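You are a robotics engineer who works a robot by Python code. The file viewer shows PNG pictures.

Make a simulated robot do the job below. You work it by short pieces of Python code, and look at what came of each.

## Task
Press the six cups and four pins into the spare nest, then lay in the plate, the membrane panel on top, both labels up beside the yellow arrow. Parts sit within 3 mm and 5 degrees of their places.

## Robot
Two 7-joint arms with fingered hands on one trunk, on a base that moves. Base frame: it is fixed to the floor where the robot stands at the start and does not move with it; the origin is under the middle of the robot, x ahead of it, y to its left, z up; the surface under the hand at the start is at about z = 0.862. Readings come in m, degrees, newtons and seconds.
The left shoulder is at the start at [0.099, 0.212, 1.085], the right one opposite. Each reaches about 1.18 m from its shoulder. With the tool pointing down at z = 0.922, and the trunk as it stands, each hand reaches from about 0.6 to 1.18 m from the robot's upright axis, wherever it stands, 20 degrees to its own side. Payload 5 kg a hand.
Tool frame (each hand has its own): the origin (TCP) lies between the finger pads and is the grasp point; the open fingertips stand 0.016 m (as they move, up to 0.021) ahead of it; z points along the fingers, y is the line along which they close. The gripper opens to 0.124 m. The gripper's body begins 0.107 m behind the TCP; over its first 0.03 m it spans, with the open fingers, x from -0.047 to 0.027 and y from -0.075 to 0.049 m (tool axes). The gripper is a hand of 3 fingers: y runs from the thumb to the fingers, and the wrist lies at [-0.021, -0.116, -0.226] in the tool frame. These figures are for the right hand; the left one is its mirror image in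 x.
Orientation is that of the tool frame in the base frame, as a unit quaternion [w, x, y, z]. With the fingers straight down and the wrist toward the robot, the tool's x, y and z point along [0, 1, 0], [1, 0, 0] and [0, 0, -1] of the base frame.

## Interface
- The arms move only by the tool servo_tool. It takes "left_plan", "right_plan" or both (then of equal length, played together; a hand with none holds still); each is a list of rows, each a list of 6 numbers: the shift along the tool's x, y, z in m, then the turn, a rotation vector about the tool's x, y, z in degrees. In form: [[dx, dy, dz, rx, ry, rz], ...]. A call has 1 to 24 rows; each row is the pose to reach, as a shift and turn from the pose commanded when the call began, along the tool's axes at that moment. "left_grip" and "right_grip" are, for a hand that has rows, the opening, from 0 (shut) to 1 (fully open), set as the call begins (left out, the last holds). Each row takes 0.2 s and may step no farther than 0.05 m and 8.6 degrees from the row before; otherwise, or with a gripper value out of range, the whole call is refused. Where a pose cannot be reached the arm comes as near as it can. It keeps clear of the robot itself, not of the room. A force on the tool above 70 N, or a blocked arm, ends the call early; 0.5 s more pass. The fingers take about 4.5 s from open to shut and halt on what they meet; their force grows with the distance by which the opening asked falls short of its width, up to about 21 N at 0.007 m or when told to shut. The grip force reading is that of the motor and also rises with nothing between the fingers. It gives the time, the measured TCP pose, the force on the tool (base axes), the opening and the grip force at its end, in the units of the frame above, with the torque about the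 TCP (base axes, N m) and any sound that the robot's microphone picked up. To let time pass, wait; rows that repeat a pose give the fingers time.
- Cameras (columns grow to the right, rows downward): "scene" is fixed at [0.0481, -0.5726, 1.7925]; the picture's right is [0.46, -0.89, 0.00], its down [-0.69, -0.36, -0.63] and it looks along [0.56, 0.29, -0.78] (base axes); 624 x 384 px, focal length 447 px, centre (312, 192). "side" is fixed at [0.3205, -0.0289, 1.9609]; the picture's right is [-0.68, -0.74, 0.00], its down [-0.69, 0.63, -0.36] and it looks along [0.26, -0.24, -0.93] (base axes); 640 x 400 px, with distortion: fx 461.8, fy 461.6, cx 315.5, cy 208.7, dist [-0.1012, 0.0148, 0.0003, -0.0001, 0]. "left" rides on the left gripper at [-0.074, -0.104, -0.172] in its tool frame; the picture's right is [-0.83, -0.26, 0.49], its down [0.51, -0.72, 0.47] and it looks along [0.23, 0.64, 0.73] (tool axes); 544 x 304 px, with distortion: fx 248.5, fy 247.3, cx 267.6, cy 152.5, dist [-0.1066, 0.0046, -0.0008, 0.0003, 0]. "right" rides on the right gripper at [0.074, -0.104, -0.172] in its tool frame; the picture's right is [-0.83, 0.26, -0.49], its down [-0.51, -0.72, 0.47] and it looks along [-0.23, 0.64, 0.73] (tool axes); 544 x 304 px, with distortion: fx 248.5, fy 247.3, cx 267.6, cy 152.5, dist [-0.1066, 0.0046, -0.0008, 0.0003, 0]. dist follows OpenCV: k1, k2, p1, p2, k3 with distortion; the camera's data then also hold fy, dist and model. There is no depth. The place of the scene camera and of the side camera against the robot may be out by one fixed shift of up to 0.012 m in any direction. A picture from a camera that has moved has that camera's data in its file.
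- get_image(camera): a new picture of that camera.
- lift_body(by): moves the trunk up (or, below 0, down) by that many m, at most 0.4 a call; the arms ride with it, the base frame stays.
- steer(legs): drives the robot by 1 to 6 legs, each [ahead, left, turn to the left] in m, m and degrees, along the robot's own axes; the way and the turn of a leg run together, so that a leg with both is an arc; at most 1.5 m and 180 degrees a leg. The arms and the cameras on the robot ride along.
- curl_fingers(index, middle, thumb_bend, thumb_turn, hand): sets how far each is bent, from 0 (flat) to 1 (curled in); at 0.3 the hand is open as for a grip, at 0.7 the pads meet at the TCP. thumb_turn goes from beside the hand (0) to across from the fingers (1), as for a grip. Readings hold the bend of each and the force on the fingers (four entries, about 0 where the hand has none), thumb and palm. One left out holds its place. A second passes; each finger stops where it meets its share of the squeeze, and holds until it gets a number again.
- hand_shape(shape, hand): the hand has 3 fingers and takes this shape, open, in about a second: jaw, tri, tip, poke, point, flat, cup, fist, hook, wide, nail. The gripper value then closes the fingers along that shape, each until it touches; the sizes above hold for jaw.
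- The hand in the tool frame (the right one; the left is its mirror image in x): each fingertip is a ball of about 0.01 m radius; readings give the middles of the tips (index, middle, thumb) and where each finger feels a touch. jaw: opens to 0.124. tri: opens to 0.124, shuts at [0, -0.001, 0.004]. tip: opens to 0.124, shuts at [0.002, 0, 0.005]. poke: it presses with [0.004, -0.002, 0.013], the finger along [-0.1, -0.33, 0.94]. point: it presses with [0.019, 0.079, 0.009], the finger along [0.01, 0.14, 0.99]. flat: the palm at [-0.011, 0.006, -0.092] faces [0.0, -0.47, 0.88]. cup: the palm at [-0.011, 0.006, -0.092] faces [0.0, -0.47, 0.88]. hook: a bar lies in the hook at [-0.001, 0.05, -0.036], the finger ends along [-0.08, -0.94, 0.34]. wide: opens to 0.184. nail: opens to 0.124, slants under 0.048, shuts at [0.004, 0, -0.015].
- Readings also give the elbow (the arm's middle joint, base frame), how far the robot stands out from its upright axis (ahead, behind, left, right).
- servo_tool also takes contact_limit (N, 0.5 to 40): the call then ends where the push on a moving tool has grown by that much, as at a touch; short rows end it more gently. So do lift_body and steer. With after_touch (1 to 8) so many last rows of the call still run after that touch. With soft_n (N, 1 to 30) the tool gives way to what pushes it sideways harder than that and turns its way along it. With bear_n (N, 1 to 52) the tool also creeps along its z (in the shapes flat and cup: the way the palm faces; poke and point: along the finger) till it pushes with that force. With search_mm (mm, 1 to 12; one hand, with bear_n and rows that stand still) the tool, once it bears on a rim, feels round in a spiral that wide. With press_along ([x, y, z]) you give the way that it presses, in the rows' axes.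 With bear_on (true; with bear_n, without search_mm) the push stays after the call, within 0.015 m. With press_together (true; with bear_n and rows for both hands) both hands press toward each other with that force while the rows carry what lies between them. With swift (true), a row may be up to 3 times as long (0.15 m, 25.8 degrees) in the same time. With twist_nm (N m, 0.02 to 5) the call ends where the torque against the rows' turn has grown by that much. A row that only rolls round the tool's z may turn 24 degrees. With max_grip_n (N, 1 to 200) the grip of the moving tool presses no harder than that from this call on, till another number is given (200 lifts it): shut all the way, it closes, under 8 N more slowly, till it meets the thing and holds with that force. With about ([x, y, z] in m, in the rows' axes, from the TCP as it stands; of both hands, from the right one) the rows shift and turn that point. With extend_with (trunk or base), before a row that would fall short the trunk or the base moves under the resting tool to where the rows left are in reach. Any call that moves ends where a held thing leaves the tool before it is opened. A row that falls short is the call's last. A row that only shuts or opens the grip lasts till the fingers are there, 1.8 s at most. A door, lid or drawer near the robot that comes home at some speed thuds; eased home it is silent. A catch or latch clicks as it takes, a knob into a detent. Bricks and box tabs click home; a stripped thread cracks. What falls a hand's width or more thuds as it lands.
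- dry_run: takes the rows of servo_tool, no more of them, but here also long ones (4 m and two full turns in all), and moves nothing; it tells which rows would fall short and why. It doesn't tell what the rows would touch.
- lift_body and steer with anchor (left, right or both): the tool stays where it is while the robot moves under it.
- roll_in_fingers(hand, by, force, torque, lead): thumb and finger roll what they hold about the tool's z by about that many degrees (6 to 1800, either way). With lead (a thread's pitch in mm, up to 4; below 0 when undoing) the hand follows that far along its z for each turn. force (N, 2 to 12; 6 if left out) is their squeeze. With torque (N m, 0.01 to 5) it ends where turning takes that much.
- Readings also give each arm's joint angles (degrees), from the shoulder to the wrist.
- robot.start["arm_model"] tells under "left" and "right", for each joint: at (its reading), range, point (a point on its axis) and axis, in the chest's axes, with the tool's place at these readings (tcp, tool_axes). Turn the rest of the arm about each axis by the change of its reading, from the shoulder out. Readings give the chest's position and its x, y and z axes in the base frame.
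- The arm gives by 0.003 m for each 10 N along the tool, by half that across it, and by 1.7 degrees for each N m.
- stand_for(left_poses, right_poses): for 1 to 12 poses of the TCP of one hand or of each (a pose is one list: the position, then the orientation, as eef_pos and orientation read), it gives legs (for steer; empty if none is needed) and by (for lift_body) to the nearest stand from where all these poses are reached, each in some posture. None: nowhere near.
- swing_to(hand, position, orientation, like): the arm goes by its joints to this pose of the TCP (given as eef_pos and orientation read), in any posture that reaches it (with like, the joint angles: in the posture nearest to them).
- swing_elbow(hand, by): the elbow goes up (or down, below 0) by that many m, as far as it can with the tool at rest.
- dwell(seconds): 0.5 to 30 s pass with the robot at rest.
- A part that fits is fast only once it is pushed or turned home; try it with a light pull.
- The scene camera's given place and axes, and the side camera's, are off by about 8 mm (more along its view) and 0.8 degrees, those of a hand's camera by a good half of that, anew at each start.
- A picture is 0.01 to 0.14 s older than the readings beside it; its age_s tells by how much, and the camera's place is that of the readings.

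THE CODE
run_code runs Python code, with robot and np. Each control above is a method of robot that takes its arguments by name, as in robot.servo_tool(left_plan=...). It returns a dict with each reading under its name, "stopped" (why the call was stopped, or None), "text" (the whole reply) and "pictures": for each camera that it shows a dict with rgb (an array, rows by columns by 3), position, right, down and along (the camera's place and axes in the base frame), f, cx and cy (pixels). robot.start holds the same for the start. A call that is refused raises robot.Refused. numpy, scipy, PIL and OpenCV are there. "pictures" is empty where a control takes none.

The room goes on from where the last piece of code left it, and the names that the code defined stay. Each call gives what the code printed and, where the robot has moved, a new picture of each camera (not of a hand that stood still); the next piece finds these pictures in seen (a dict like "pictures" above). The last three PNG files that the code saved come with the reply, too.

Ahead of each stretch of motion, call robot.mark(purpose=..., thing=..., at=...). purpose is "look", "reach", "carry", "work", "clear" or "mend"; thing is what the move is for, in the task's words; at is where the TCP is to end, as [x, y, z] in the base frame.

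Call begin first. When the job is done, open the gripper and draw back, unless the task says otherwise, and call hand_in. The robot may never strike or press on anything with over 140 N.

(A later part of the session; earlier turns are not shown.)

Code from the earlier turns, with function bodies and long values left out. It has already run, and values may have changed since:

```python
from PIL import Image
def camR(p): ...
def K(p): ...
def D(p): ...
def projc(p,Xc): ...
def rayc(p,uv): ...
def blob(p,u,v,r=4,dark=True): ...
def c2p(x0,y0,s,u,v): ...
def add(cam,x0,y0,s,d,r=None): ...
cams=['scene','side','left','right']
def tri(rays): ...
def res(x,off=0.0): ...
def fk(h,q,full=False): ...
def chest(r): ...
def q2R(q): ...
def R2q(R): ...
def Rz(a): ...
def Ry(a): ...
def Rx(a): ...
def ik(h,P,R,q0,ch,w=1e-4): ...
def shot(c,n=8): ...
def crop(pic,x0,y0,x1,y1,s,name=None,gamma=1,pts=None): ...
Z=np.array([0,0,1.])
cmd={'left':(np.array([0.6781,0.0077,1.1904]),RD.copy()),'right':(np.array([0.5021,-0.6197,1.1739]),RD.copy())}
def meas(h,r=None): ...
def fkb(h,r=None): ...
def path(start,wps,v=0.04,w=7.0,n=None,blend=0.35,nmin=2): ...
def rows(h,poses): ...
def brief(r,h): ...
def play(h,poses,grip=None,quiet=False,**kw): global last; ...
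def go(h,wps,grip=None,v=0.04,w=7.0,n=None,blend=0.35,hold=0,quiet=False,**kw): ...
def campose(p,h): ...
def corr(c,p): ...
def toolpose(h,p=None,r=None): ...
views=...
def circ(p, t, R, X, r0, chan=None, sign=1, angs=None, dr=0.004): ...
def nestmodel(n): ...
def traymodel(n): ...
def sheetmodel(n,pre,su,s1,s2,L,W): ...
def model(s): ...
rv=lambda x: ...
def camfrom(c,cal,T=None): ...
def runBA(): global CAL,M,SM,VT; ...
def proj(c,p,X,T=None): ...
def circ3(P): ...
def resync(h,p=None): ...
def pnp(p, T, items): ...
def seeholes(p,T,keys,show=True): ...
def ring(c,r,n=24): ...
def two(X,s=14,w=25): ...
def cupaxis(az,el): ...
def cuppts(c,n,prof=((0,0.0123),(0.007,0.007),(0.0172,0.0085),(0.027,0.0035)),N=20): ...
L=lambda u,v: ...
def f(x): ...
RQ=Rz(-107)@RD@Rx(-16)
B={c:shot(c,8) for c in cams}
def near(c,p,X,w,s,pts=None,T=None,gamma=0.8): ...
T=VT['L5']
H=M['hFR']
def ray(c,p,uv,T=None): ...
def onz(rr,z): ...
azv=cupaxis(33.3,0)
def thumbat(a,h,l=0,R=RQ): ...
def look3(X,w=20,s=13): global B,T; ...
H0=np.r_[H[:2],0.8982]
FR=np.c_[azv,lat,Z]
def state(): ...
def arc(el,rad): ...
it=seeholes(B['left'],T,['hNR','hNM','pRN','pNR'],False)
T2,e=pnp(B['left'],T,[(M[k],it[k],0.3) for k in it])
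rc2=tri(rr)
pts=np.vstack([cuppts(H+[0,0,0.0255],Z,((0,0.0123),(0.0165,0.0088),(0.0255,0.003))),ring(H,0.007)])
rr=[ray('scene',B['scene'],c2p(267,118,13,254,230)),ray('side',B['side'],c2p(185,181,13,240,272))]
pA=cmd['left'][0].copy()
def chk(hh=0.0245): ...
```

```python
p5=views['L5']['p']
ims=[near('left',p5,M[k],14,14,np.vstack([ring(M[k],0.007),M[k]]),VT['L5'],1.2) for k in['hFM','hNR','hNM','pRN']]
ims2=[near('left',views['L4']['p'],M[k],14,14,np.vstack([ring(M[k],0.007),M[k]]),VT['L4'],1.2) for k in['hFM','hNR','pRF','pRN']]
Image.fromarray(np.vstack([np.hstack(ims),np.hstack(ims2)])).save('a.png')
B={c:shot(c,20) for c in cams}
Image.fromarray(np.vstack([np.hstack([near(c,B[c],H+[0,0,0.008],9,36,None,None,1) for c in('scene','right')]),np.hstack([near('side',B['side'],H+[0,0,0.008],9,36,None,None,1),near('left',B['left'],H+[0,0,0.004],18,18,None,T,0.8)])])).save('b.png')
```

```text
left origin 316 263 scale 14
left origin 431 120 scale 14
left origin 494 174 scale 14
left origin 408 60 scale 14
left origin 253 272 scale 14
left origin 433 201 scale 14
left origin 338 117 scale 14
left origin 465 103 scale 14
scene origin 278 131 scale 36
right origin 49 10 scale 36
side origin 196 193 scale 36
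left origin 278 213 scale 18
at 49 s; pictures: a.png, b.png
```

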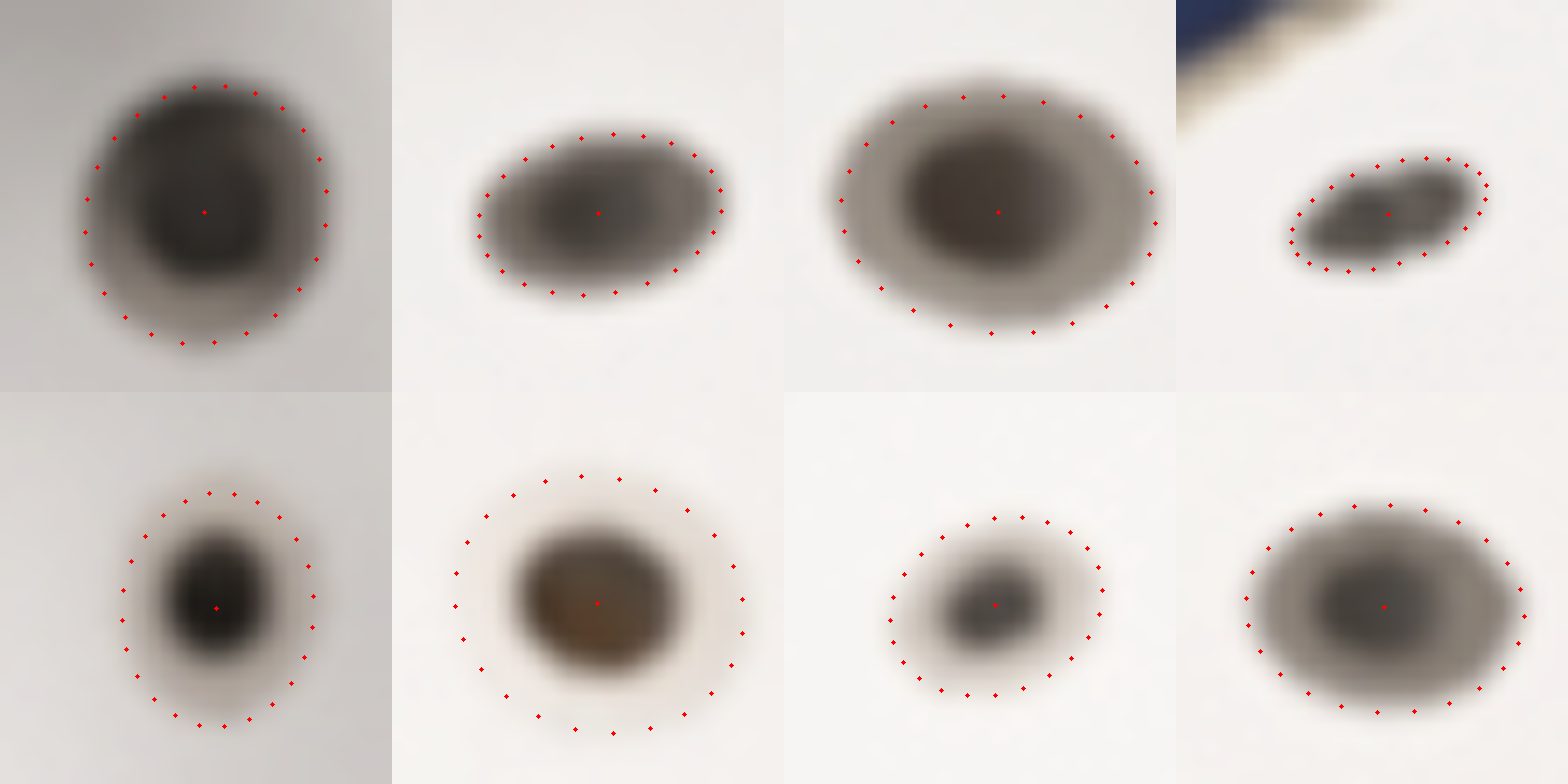

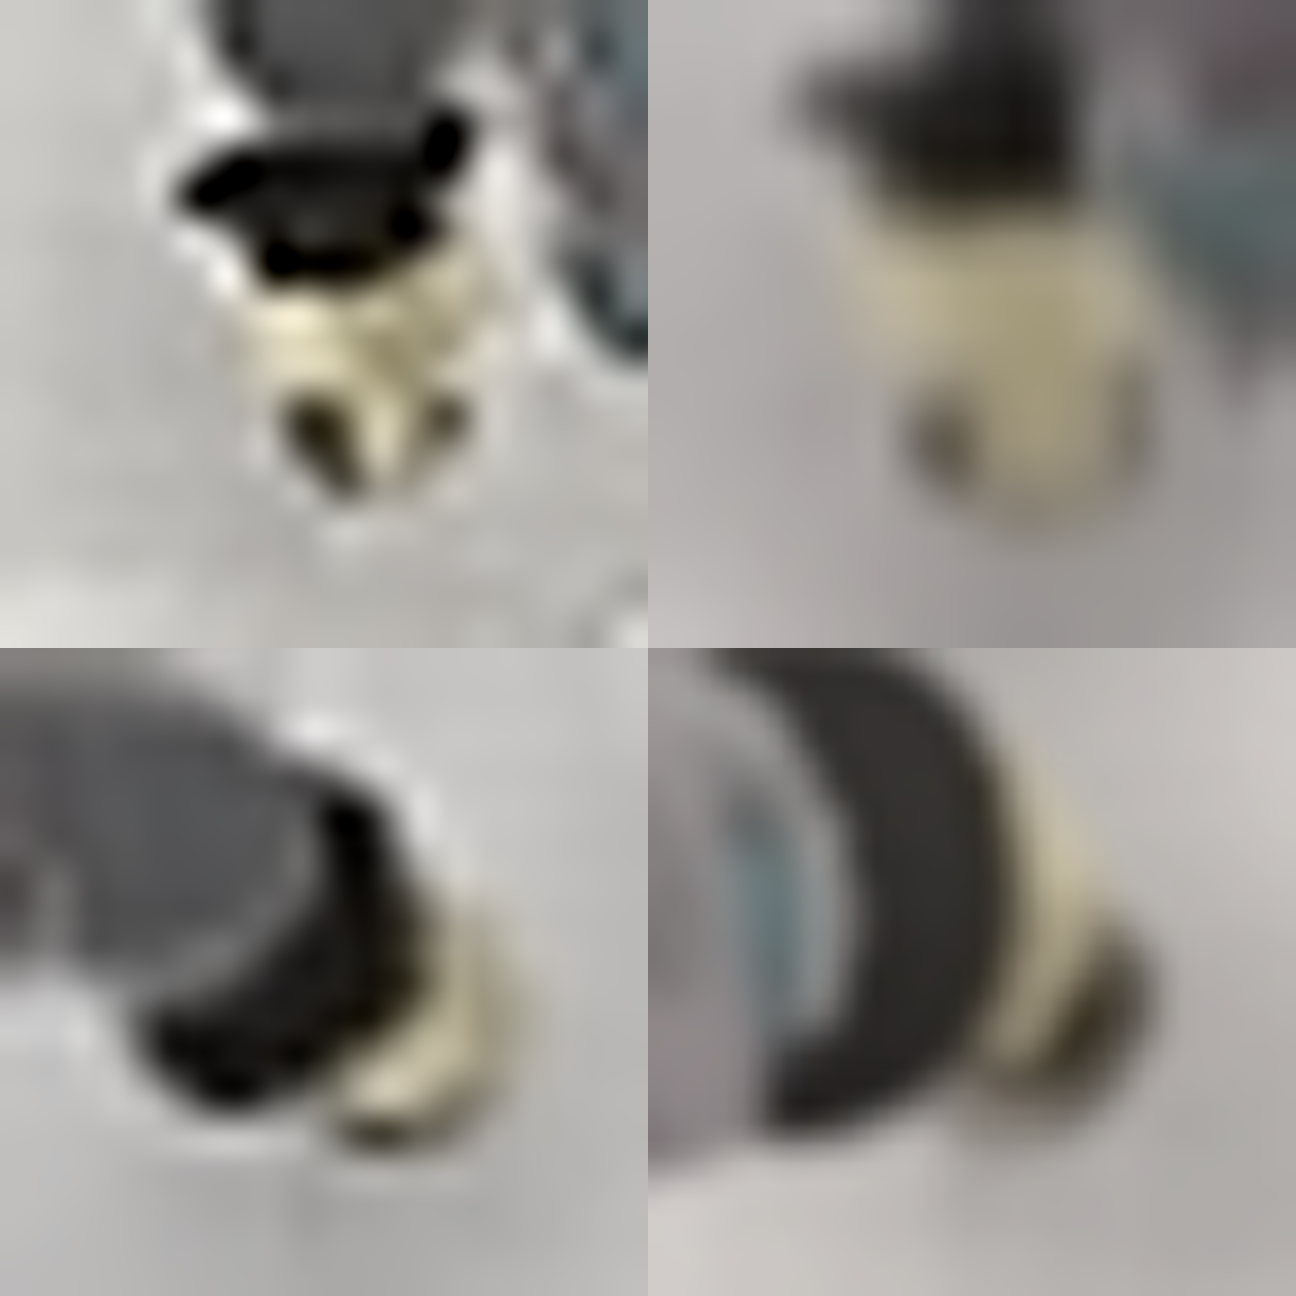

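```python
pA=cmd['left'][0].copy()
for dz in(2.4,3.1,3.6,4.1,4.6,5.1):
    r=play('left',[(pA+FR@np.array([0.8,0.8,dz])/1000,RQ)],quiet=True)
    ff=r['left_finger forces'][4];print(dz,ff,r.get('left_touch'))
    if ff<0.35:break
look3(H+[0,0,0.015]);state();chk()
```

```text
2.4 1.2 [None, None, [-0.006, -0.0255, 0.016]]
3.1 1.1 [None, None, [-0.0025, -0.0272, 0.0166]]
3.6 0.1 None
left origin 246 181 scale 10
scene origin 267 118 scale 13
right origin 38 0 scale 13
side origin 185 181 scale 13
ball [0.0092 0.     0.037 ] cmdball [ 0.0099 -0.0001  0.0371]
left origin 264 200 scale 14
scene origin 275 127 scale 22
right origin 46 5 scale 22
side origin 193 190 scale 22
at 52 s; pictures: scene, side, a.png, b.png
```

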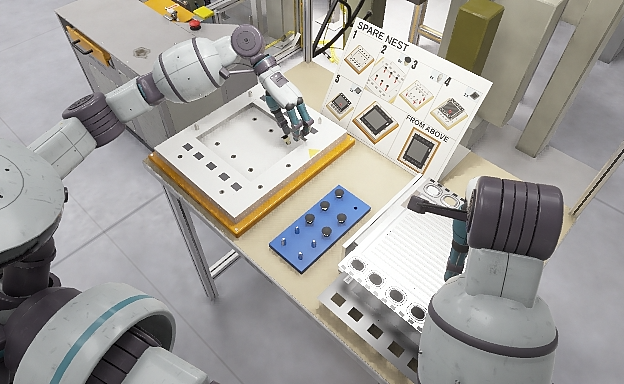

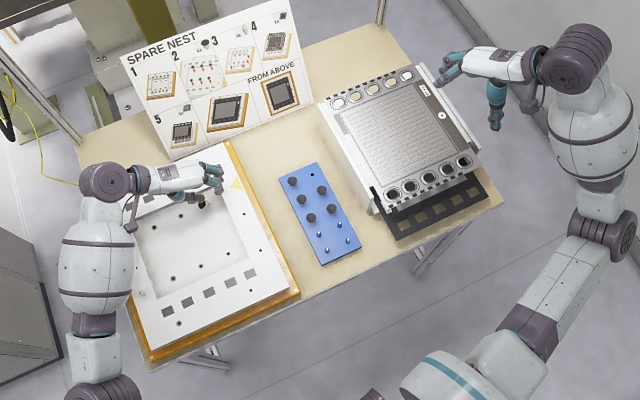

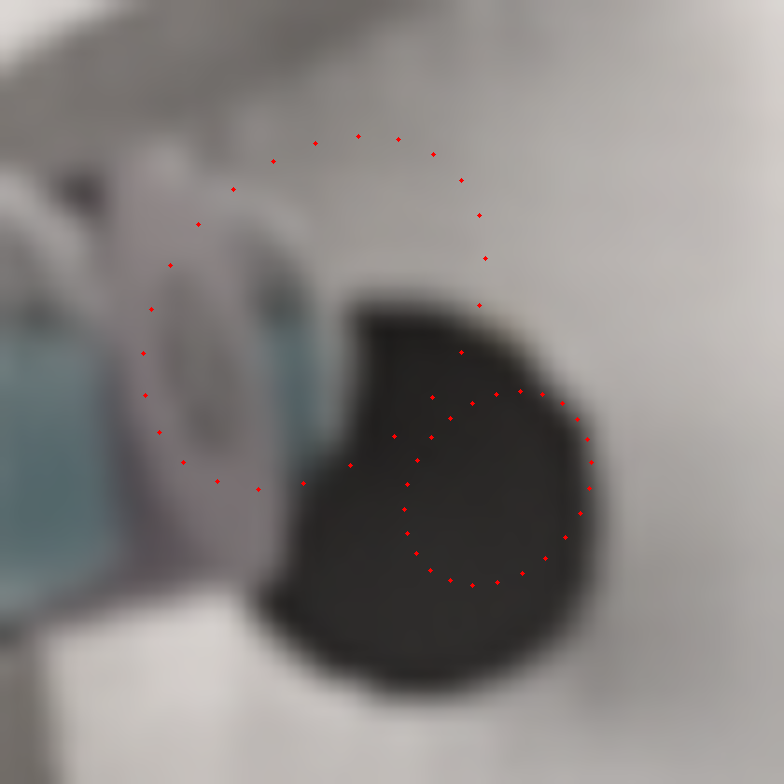

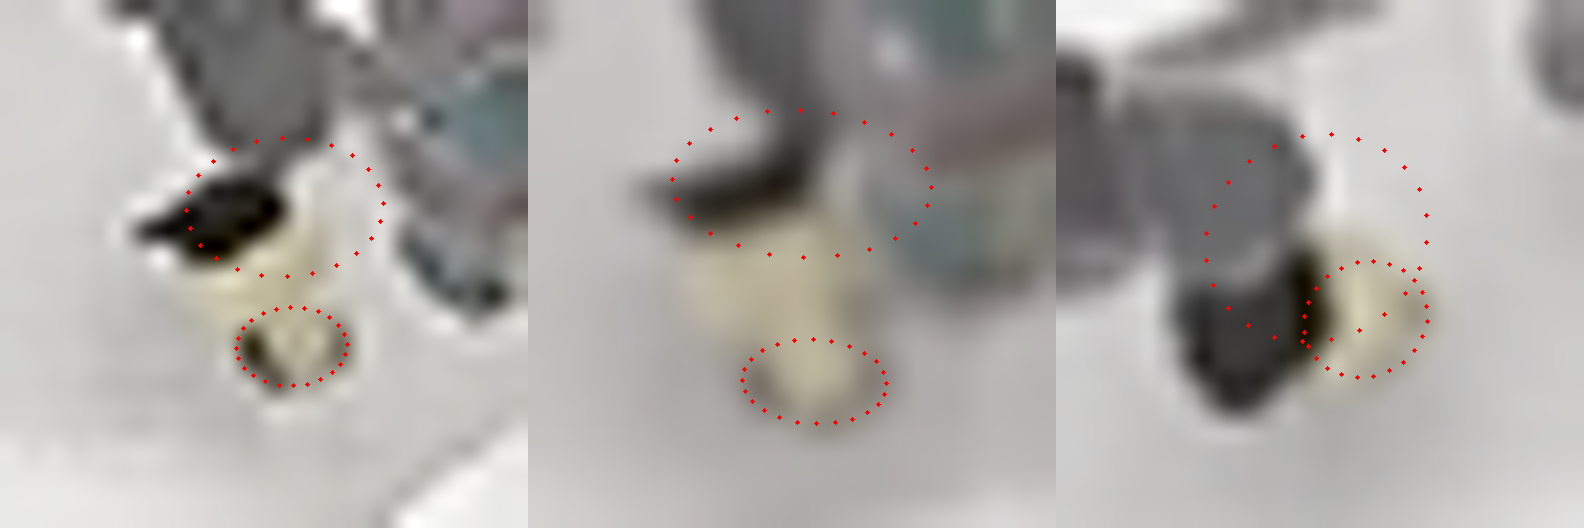

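```python
rr=[ray('scene',B['scene'],c2p(275,127,22,212,198)),ray('side',B['side'],c2p(193,190,22,180,320)),ray('left',B['left'],c2p(264,200,14,422,497),T)]
rc2=tri(rr);print('rim',(rc2-H)@FR)
for q in rr:print((onz(q,rc2[2])-H)@FR)
tp2=tri([ray('scene',B['scene'],c2p(275,127,22,300,350)),ray('side',B['side'],c2p(193,190,22,335,318)),ray('right',B['right'],c2p(46,5,22,292,375),toolpose('right',B['right']))]);print('tip',(tp2-H)@FR)
n=rc2-tp2;print(np.linalg.norm(n));n/=np.linalg.norm(n);print(n@FR)
for x in(-0.005,0,0.005):
    q=(T[0]+T[1]@np.array([x,-0.0272,0.0163])-H0);w=q-(rc2-H);print(q@FR,'dist',w@n,'inplane',(w-(w@n)*n)@FR)
```

```text
rim [0.008  0.0091 0.0186]
[0.0087 0.0086 0.0186]
[0.0075 0.0096 0.0186]
[0.008  0.0094 0.0186]
tip [-0.0033 -0.0007  0.0026]
0.021837729422429987
[0.5136 0.4522 0.7292]
[0.0054 0.0038 0.0238] dist 9.915857269448858e-05 inplane [-0.0026 -0.0054  0.0052]
[ 0.0086 -0.      0.0238] dist 1.1617593203779687e-05 inplane [ 0.0007 -0.0092  0.0052]
[ 0.0118 -0.0039  0.0238] dist -7.592338628690016e-05 inplane [ 0.0039 -0.013   0.0053]
at 52 s; pictures: none, as the robot has not moved
```

```python
e1=FR@np.array([0.75,0.66,0]);e2=FR@np.array([0.66,-0.75,0]);F2=np.c_[e1,e2,Z]
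pB=cmd['left'][0].copy();n0=np.array([7.0,1.2,23.9])
def nail(*c): return (pB+F2@(np.array(c)-n0)/1000,RQ)
r=play('left',[nail(5.8,1.2,23.2),nail(3.8,1.4,23.4),nail(1.5,1.6,23.8),nail(-1,1.8,24.0),nail(-3.5,2.0,23.9),nail(-5.5,2.2,23.6)])
look3(H+[0,0,0.015]);state();chk()
```

```text
t 53.4 stopped None
   eef_pos [0.8071, -0.1462, 0.9475];   force [-0.5, -0.2, 3.9];   wrist_torque [0.06, 0.03, -0.04];   grip_width 0.0261;   grasp_force 0.1;   finger forces [0.1, 0.0, 0.0, 0.0, 4.2, 0.1];   fingertips [[-0.009, 0.0217, 0.0044], [0.0148, 0.0234, 0.0051], [0.0008, -0.0204, 0.0031]];   bend [0.62, 0.62, 0.61, 1.0];   joint angles [114.7, 14.3, -61.7, 67.6, 113.6, -78.9, -56.7];
   cmd [ 0.8072 -0.1464  0.945 ] fk [ 0.8079 -0.1485  0.9472] rot err [ 0.19 -0.07  0.17]
   + left_touch [None, None, [-0.0046, -0.0248, 0.0157]]
   + left joints allow a turn about the tool's z of [100.0, -240.0]
left origin 252 192 scale 10
scene origin 267 118 scale 13
right origin 38 0 scale 13
side origin 185 181 scale 13
ball [ 0.0016 -0.0099  0.0395] cmdball [ 0.0012 -0.0091  0.0368]
touch [-0.0035 -0.0078  0.0275]
left origin 271 211 scale 14
scene origin 275 127 scale 22
right origin 46 5 scale 22
side origin 193 190 scale 22
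at 54 s; pictures: scene, left, side, a.png, b.png
```

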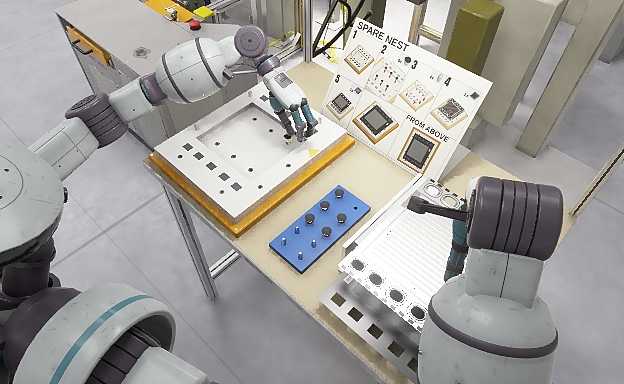

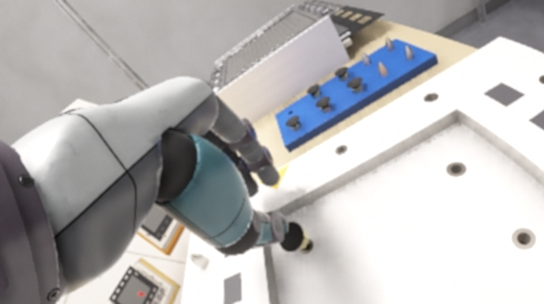

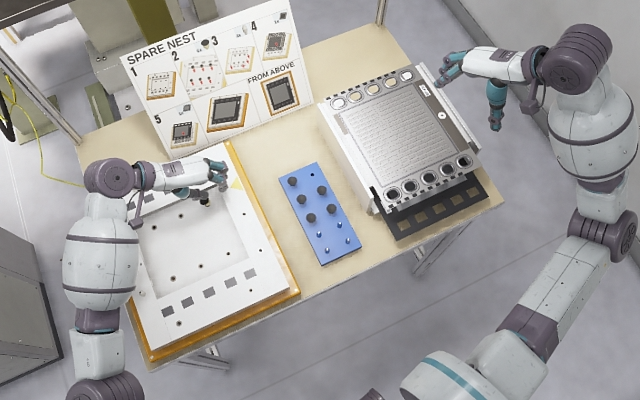

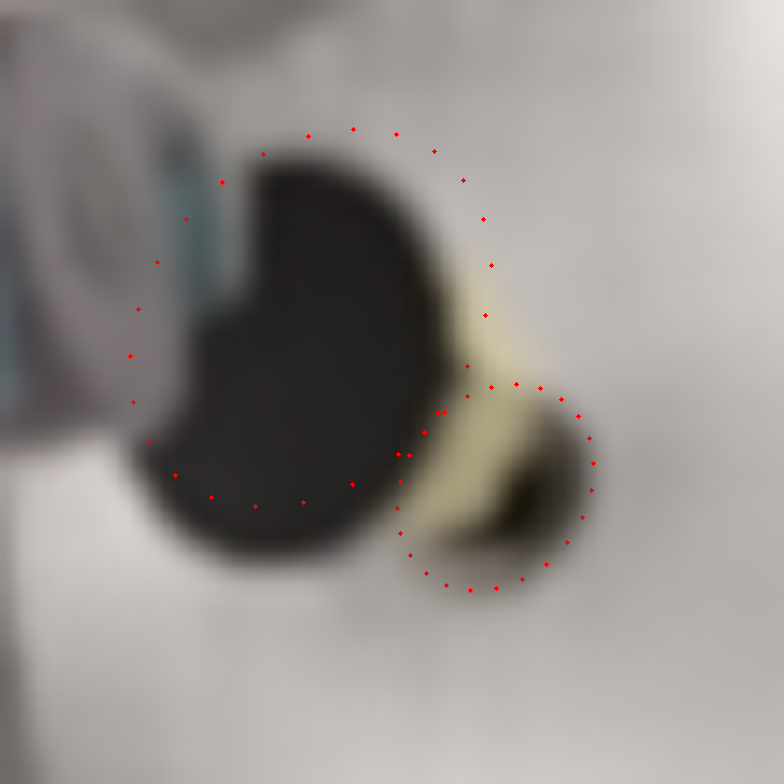

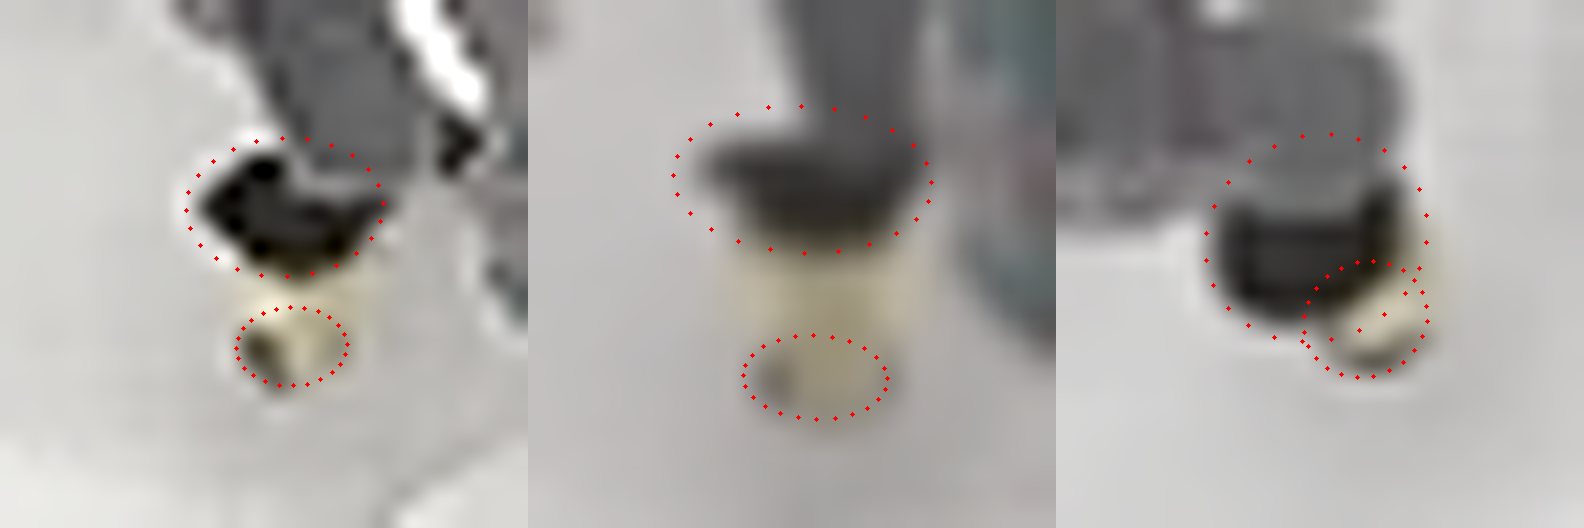

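```python
pC=cmd['left'][0].copy();n1=np.array([-3.5,-7.8,27.5])
def nail2(*c): return (pC+FR@(np.array(c)-n1)/1000,RQ)
r=play('left',[nail2(-5.5,-7.6,27.5),nail2(-8,-7.5,27.3),nail2(-10.5,-7.5,26.9),nail2(-12.5,-7.6,26.3)])
look3(H+[0,0,0.015]);state();chk()
```

```text
t 55.6 stopped None
   eef_pos [0.7987, -0.1521, 0.9479];   force [-0.8, -1.2, 4.5];   wrist_torque [0.1, -0.03, -0.02];   grip_width 0.0248;   grasp_force 0.0;   finger forces [0.0, 0.0, 0.0, 0.0, 5.2, 0.0];   fingertips [[-0.009, 0.0217, 0.0044], [0.0148, 0.0234, 0.0051], [0.0001, -0.0227, 0.0038]];   bend [0.62, 0.62, 0.62, 1.0];   joint angles [114.4, 14.5, -61.7, 69.2, 113.2, -78.3, -55.5];
   cmd [ 0.7996 -0.1512  0.9438] fk [ 0.7999 -0.1532  0.9476] rot err [ 0.08 -0.05  0.17]
   + left_touch [None, None, [-0.0046, -0.0274, 0.0172]]
   + left joints allow a turn about the tool's z of [100.0, -230.0]
left origin 247 203 scale 10
scene origin 267 118 scale 13
right origin 38 0 scale 13
side origin 185 181 scale 13
ball [-0.0085 -0.0099  0.0394] cmdball [-0.0078 -0.0089  0.0356]
touch [-0.012  -0.0064  0.0253]
left origin 266 221 scale 14
scene origin 275 127 scale 22
right origin 46 5 scale 22
side origin 193 190 scale 22
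at 56 s; pictures: scene, left, side, a.png, b.png
```

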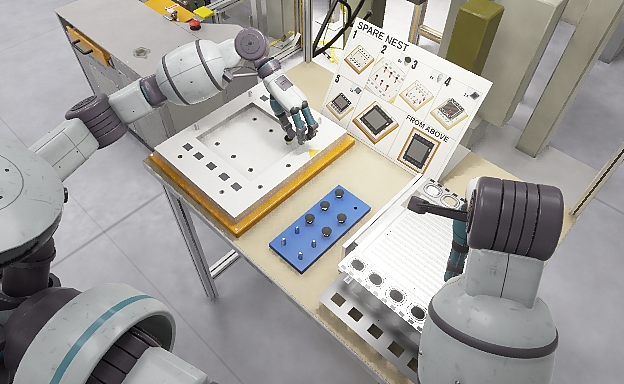

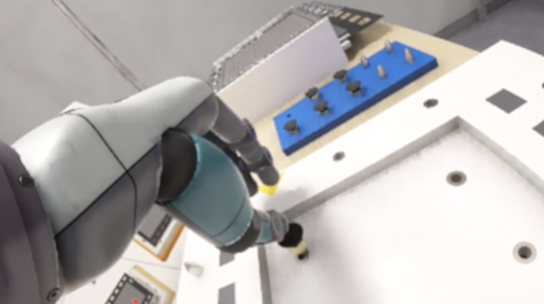

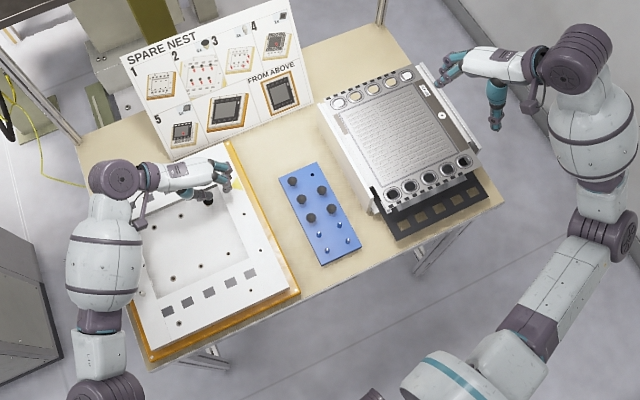

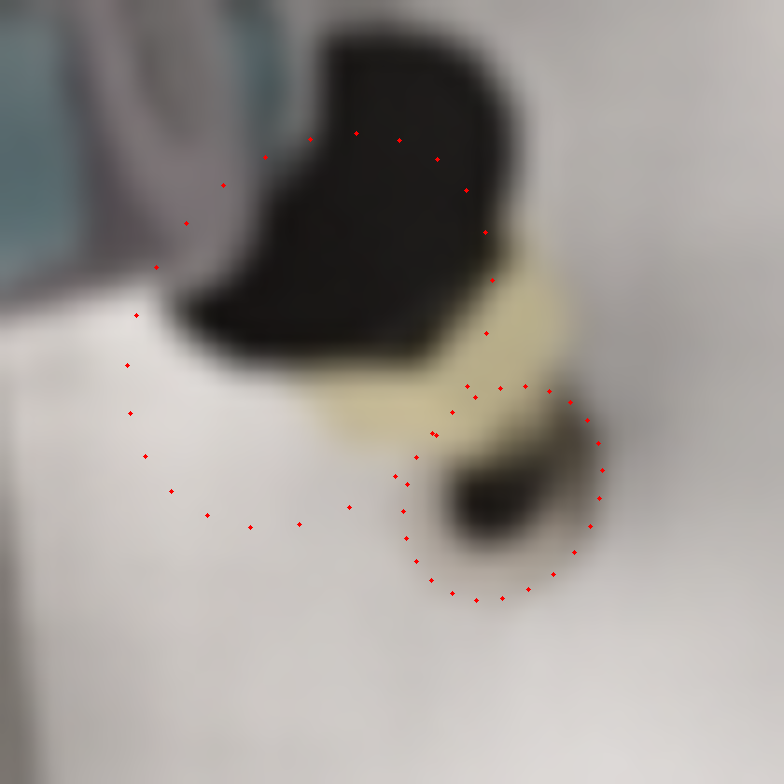

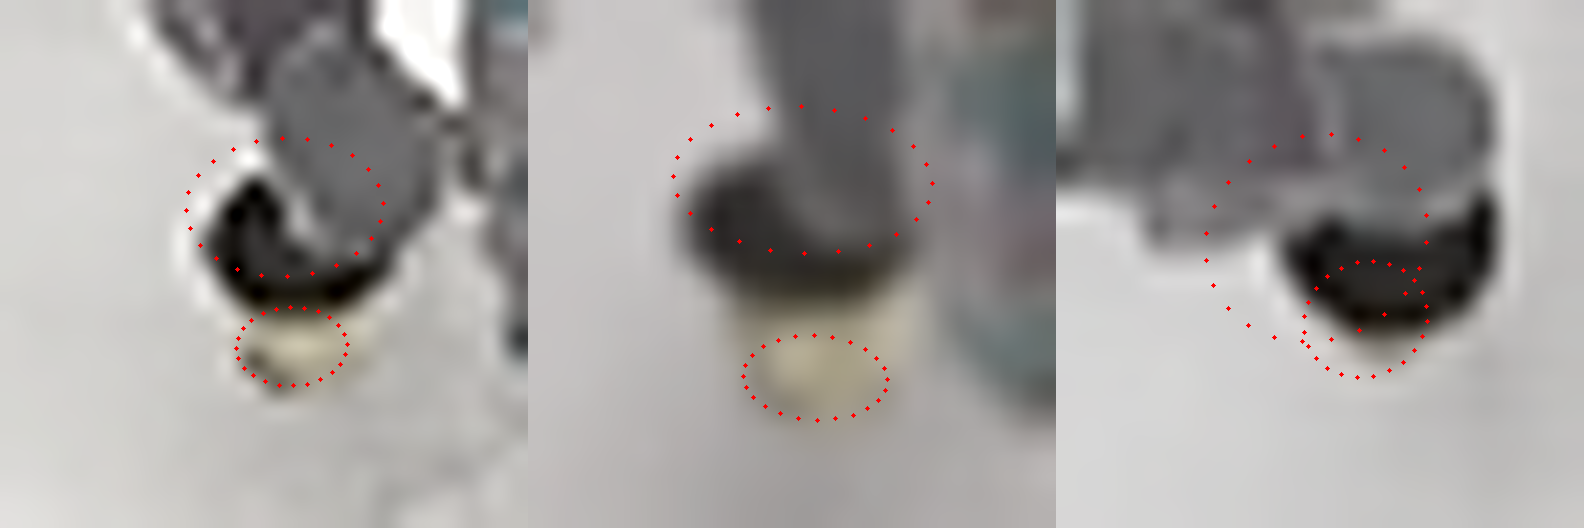

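```python
r=play('left',[nail2(-14,-7.4,26.1),nail2(-15.5,-7.1,25.7),nail2(-17,-6.8,25.1)])
look3(H+[0,0,0.015]);state();chk()
```

```text
t 56.6 stopped None
   eef_pos [0.7948, -0.1544, 0.946];   force [0.2, -2.7, 5.9];   wrist_torque [0.06, -0.07, -0.01];   grip_width 0.025;   grasp_force 0.1;   finger forces [0.1, 0.0, 0.0, 0.0, 6.1, 0.0];   fingertips [[-0.009, 0.0217, 0.0044], [0.0148, 0.0234, 0.0051], [0.0001, -0.0227, 0.0038]];   bend [0.62, 0.62, 0.62, 1.0];   joint angles [114.3, 14.8, -62.5, 70.0, 113.5, -77.4, -55.4];
   cmd [ 0.7954 -0.153   0.9426] fk [ 0.7946 -0.1556  0.9474] rot err [ 0.04 -0.29  0.09]
   + left_touch [None, None, [0.0028, -0.026, 0.0161]]
   + left joints allow a turn about the tool's z of [100.0, -230.0]
left origin 244 208 scale 10
scene origin 267 118 scale 13
right origin 38 0 scale 13
side origin 185 181 scale 13
ball [-0.0136 -0.0096  0.0381] cmdball [-0.0123 -0.0081  0.0344]
touch [-0.0132 -0.0125  0.0254]
left origin 263 226 scale 14
scene origin 275 127 scale 22
right origin 46 5 scale 22
side origin 193 190 scale 22
at 57 s; pictures: scene, left, side, a.png, b.png
```

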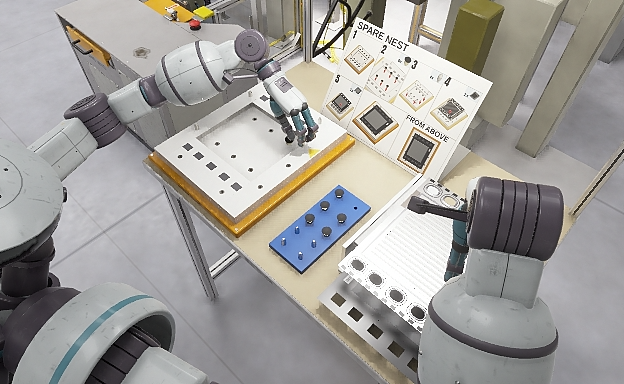

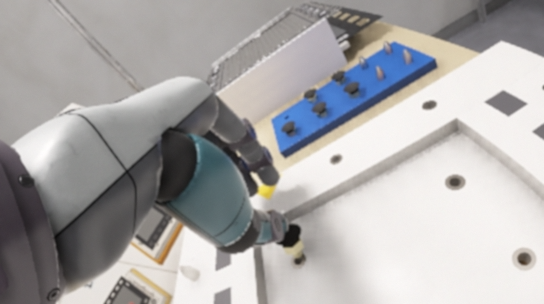

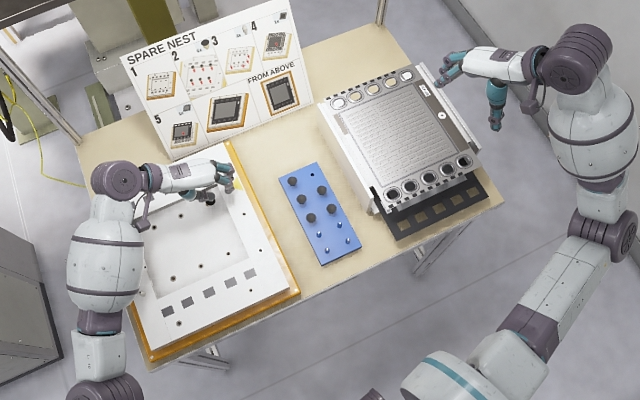

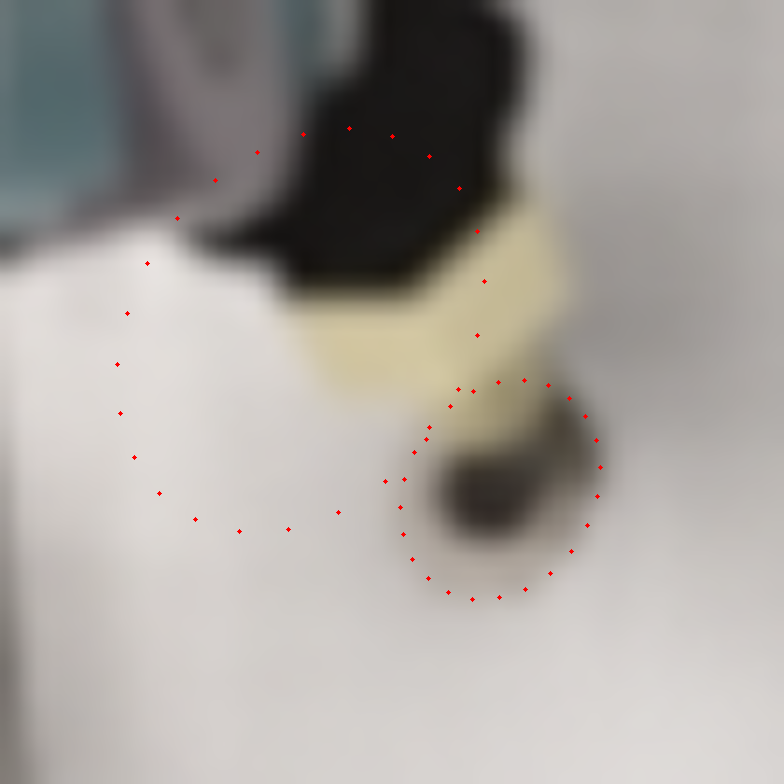

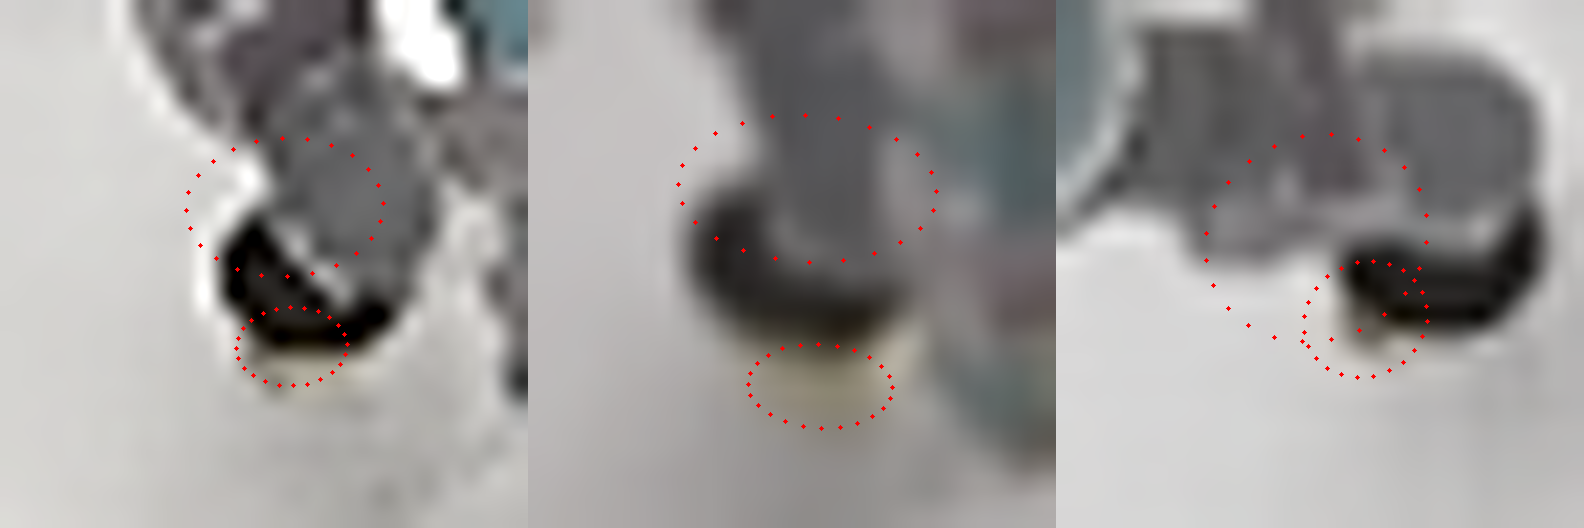

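```python
# correct the hand pose by the ring of this hole
t,R=camfrom('left',CAL['left'],T)
for nm,uv in dict(hole=(492,492),tipL=(440,425),tipB=(485,455),tipR=(545,420),tipC=(495,408)).items():
    print(nm,(onz(ray('left',B['left'],c2p(263,226,14,*uv),T),H[2]+(0 if nm=='hole' else 0.0015))-H)@FR)
rr=[ray('scene',B['scene'],c2p(275,127,22,308,268)),ray('side',B['side'],c2p(193,190,22,385,238))]
for q in rr:print((onz(q,H[2]+0.0255)-H)@FR)
ims=[]
for tip,rim in[((-4,-2.2,0.7),(-11.5,-2.2,25.3)),((-5,-1.5,0.7),(-11,-2.2,25.3))]:
    tip=H+FR@np.array(tip)/1000;rim=H+FR@np.array(rim)/1000;n=rim-tip;Lc=np.linalg.norm(n);n/=Lc
    pts=np.vstack([cuppts(rim,n,((0,0.0123),(0.0075,0.0088),(0.0158,0.0088),(Lc-0.0012,0.004),(Lc,0.0028))),ring(H,0.0041)])
    ims.append(near('left',B['left'],H+[0,0,0.012]-0.004*azv,28,14,pts,T,1))
Image.fromarray(np.hstack(ims)).save('a.png')
```

```text
hole [ 0.0004 -0.0003  0.    ]
tipL [-0.0022 -0.0049  0.0015]
tipB [-0.0013 -0.0008  0.0015]
tipR [-0.0045  0.0023  0.0015]
tipC [-0.0043 -0.0015  0.0015]
[-0.0122 -0.002   0.0255]
[-0.0138 -0.003   0.0255]
left origin 265 222 scale 14
left origin 265 222 scale 14
at 57 s; pictures: a.png
```

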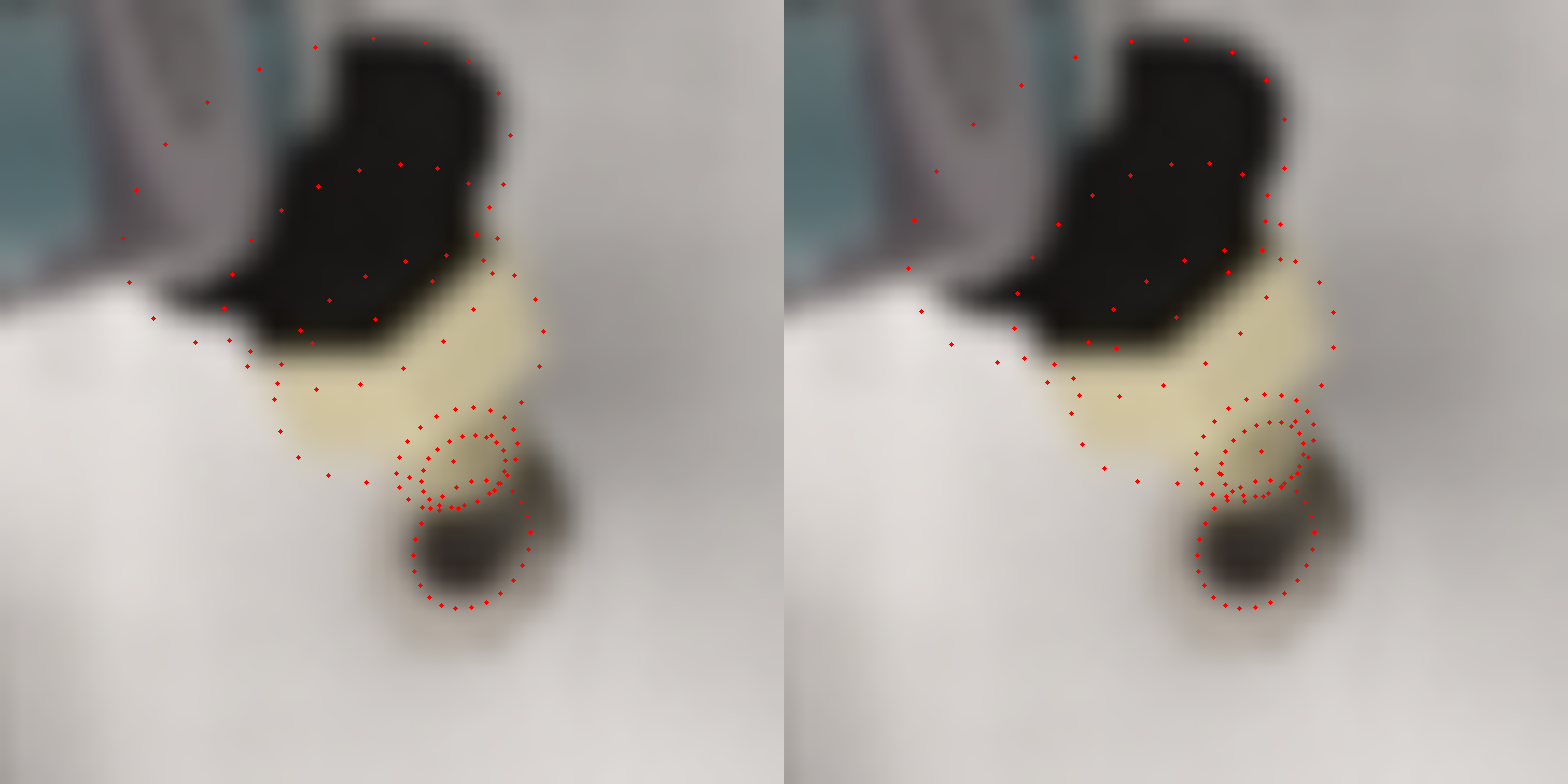

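```python
r=play('left',[nail2(-16,-7.4,26.2),nail2(-14.5,-8.1,27.4),nail2(-13.3,-8.6,28.4),nail2(-12.6,-8.9,29.0)])
look3(H+[0,0,0.015]);state()
foot=H+FR@np.array([-4.7,-1.7,0])/1000
def chk2():
    pts=np.vstack([cuppts(foot+[0,0,0.026],Z,((0,0.0121),(0.0158,0.0085),(0.026,0.0028))),ring(H,0.007)])
    Image.fromarray(near('left',B['left'],foot+[0,0,0.012],28,16,pts,T,1)).save('a.png')
    Image.fromarray(np.hstack([near(c,B[c],H+[0,0,0.012],12,22,pts,VT['R0'] if c=='right' else None) for c in('scene','right','side')])).save('b.png')
chk2()
```

```text
t 57.9 stopped None
   eef_pos [0.7991, -0.1532, 0.949];   force [-0.2, -0.5, 2.9];   wrist_torque [0.06, -0.03, 0.0];   grip_width 0.0285;   grasp_force 0.1;   finger forces [0.1, 0.0, 0.1, 0.1, 2.7, 0.0];   fingertips [[-0.009, 0.0217, 0.0044], [0.0148, 0.0234, 0.0051], [-0.0004, -0.0261, 0.0031]];   bend [0.62, 0.62, 0.6, 1.0];   joint angles [114.6, 14.5, -62.3, 68.9, 113.7, -78.0, -55.7];
   cmd [ 0.8002 -0.1524  0.9465] fk [ 0.7994 -0.1535  0.9496] rot err [ 0.08 -0.04  0.28]
   + left_touch [None, None, [-0.0047, -0.0307, 0.0154]]
   + left joints allow a turn about the tool's z of [100.0, -230.0]
left origin 249 204 scale 10
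scene origin 267 118 scale 13
right origin 38 0 scale 13
side origin 185 181 scale 13
ball [-0.0086 -0.011   0.0409] cmdball [-0.0079 -0.0102  0.0383]
touch [-0.0093 -0.0051  0.0277]
left origin 269 217 scale 16
scene origin 275 127 scale 22
right origin 46 5 scale 22
side origin 193 190 scale 22
at 58 s; pictures: scene, left, side, a.png, b.png
```

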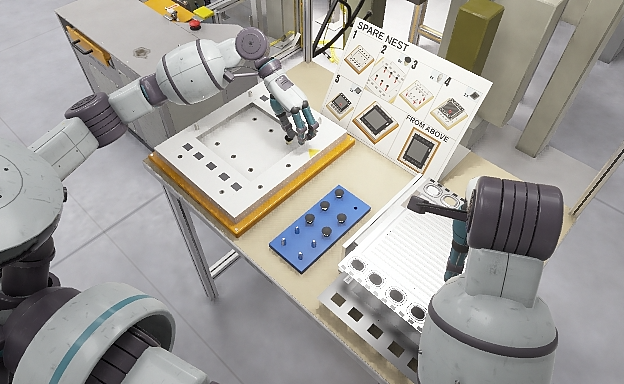

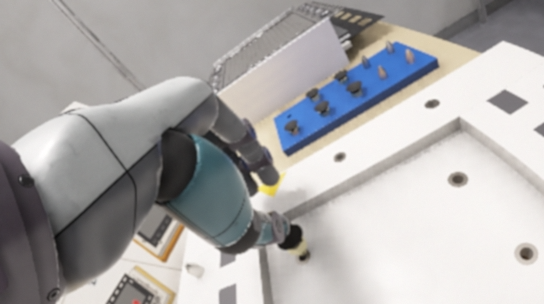

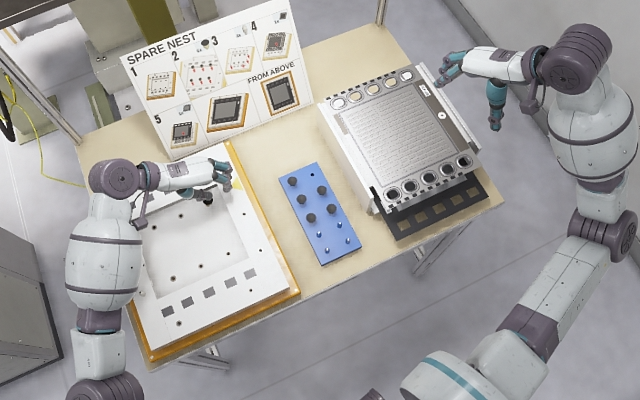

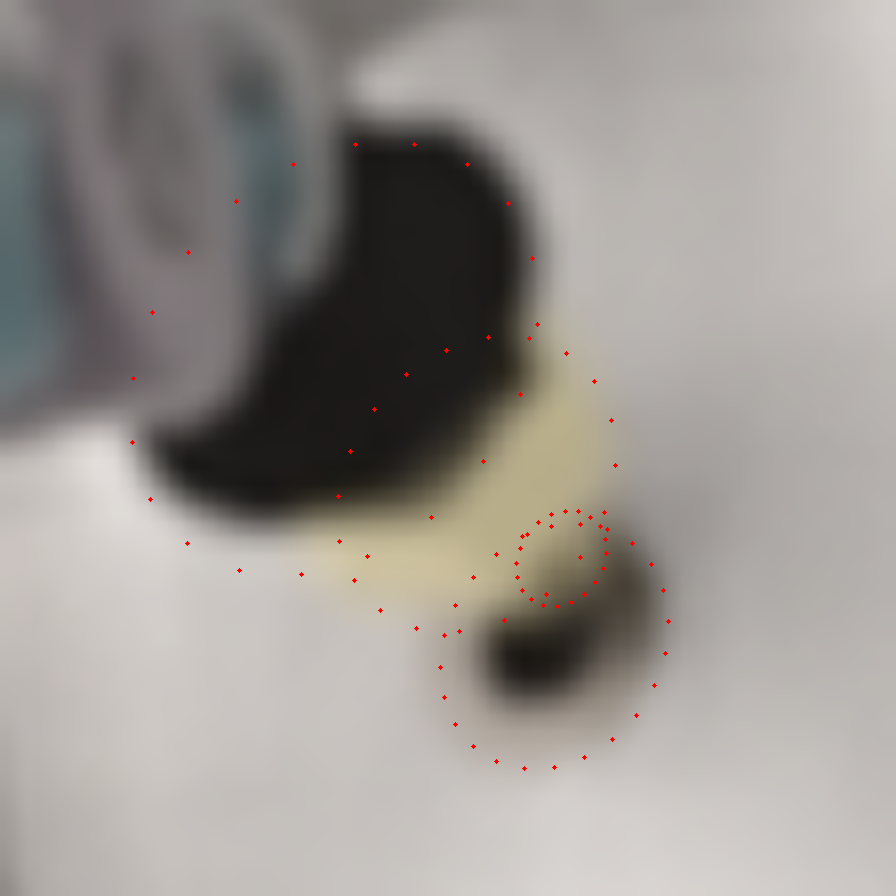

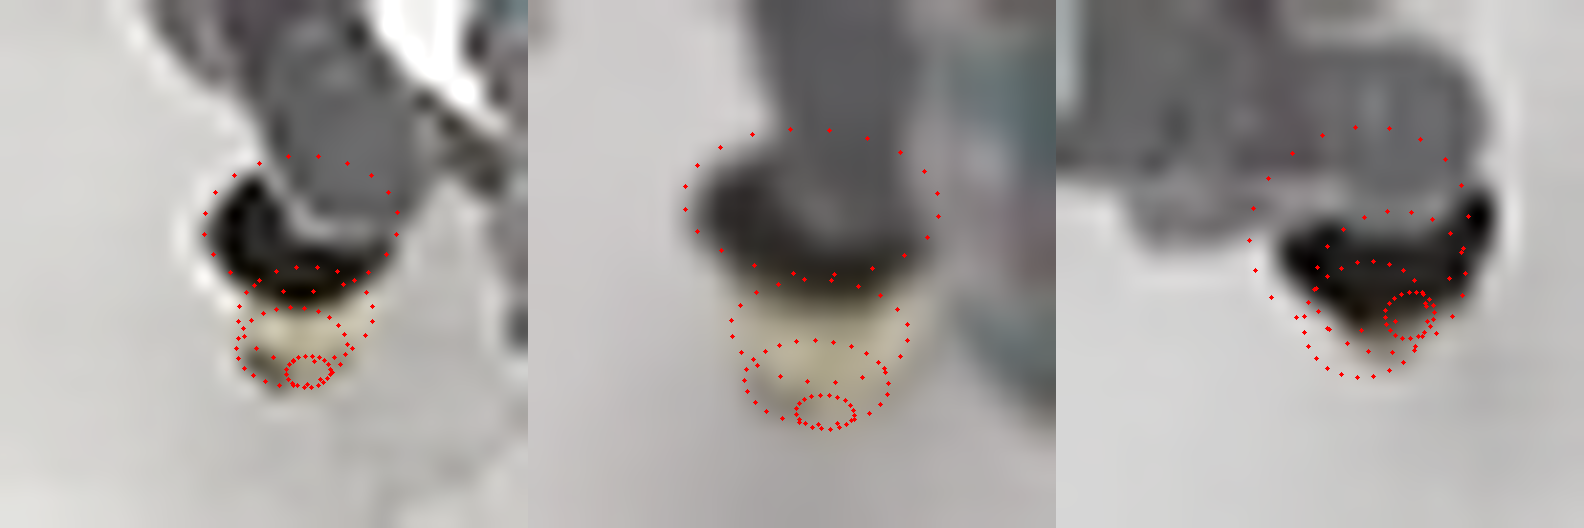

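```python
r=play('left',[nail2(-12.2,-9.0,29.8),nail2(-11.9,-9.1,30.5),nail2(-11.7,-9.1,31.1),nail2(-11.7,-9.1,31.6),nail2(-11.7,-9.1,32.1)])
look3(H+[0,0,0.015]);state();chk2()
```

```text
t 59.9 stopped None
   eef_pos [0.7996, -0.1523, 0.9507];   force [-0.9, -0.8, -0.5];   wrist_torque [0.02, 0.0, 0.0];   grip_width 0.025;   grasp_force 0.1;   finger forces [0.0, 0.0, 0.0, 0.1, 0.1, 0.0];   fingertips [[-0.009, 0.0217, 0.0044], [0.0148, 0.0234, 0.0051], [-0.0002, -0.0245, 0.0039]];   bend [0.62, 0.62, 0.62, 1.0];   joint angles [114.6, 14.4, -62.1, 68.8, 113.7, -78.2, -55.8];
   cmd [ 0.801  -0.152   0.9496] fk [ 0.8009 -0.153   0.9499] rot err [-0.04 -0.04  0.17]
   + left joints allow a turn about the tool's z of [100.0, -240.0]
left origin 251 203 scale 10
scene origin 267 118 scale 13
right origin 38 0 scale 13
side origin 185 181 scale 13
ball [-0.0069 -0.0111  0.0417] cmdball [-0.007  -0.0104  0.0414]
left origin 270 216 scale 16
scene origin 275 127 scale 22
right origin 46 5 scale 22
side origin 193 190 scale 22
at 60 s; pictures: scene, side, a.png, b.png
```

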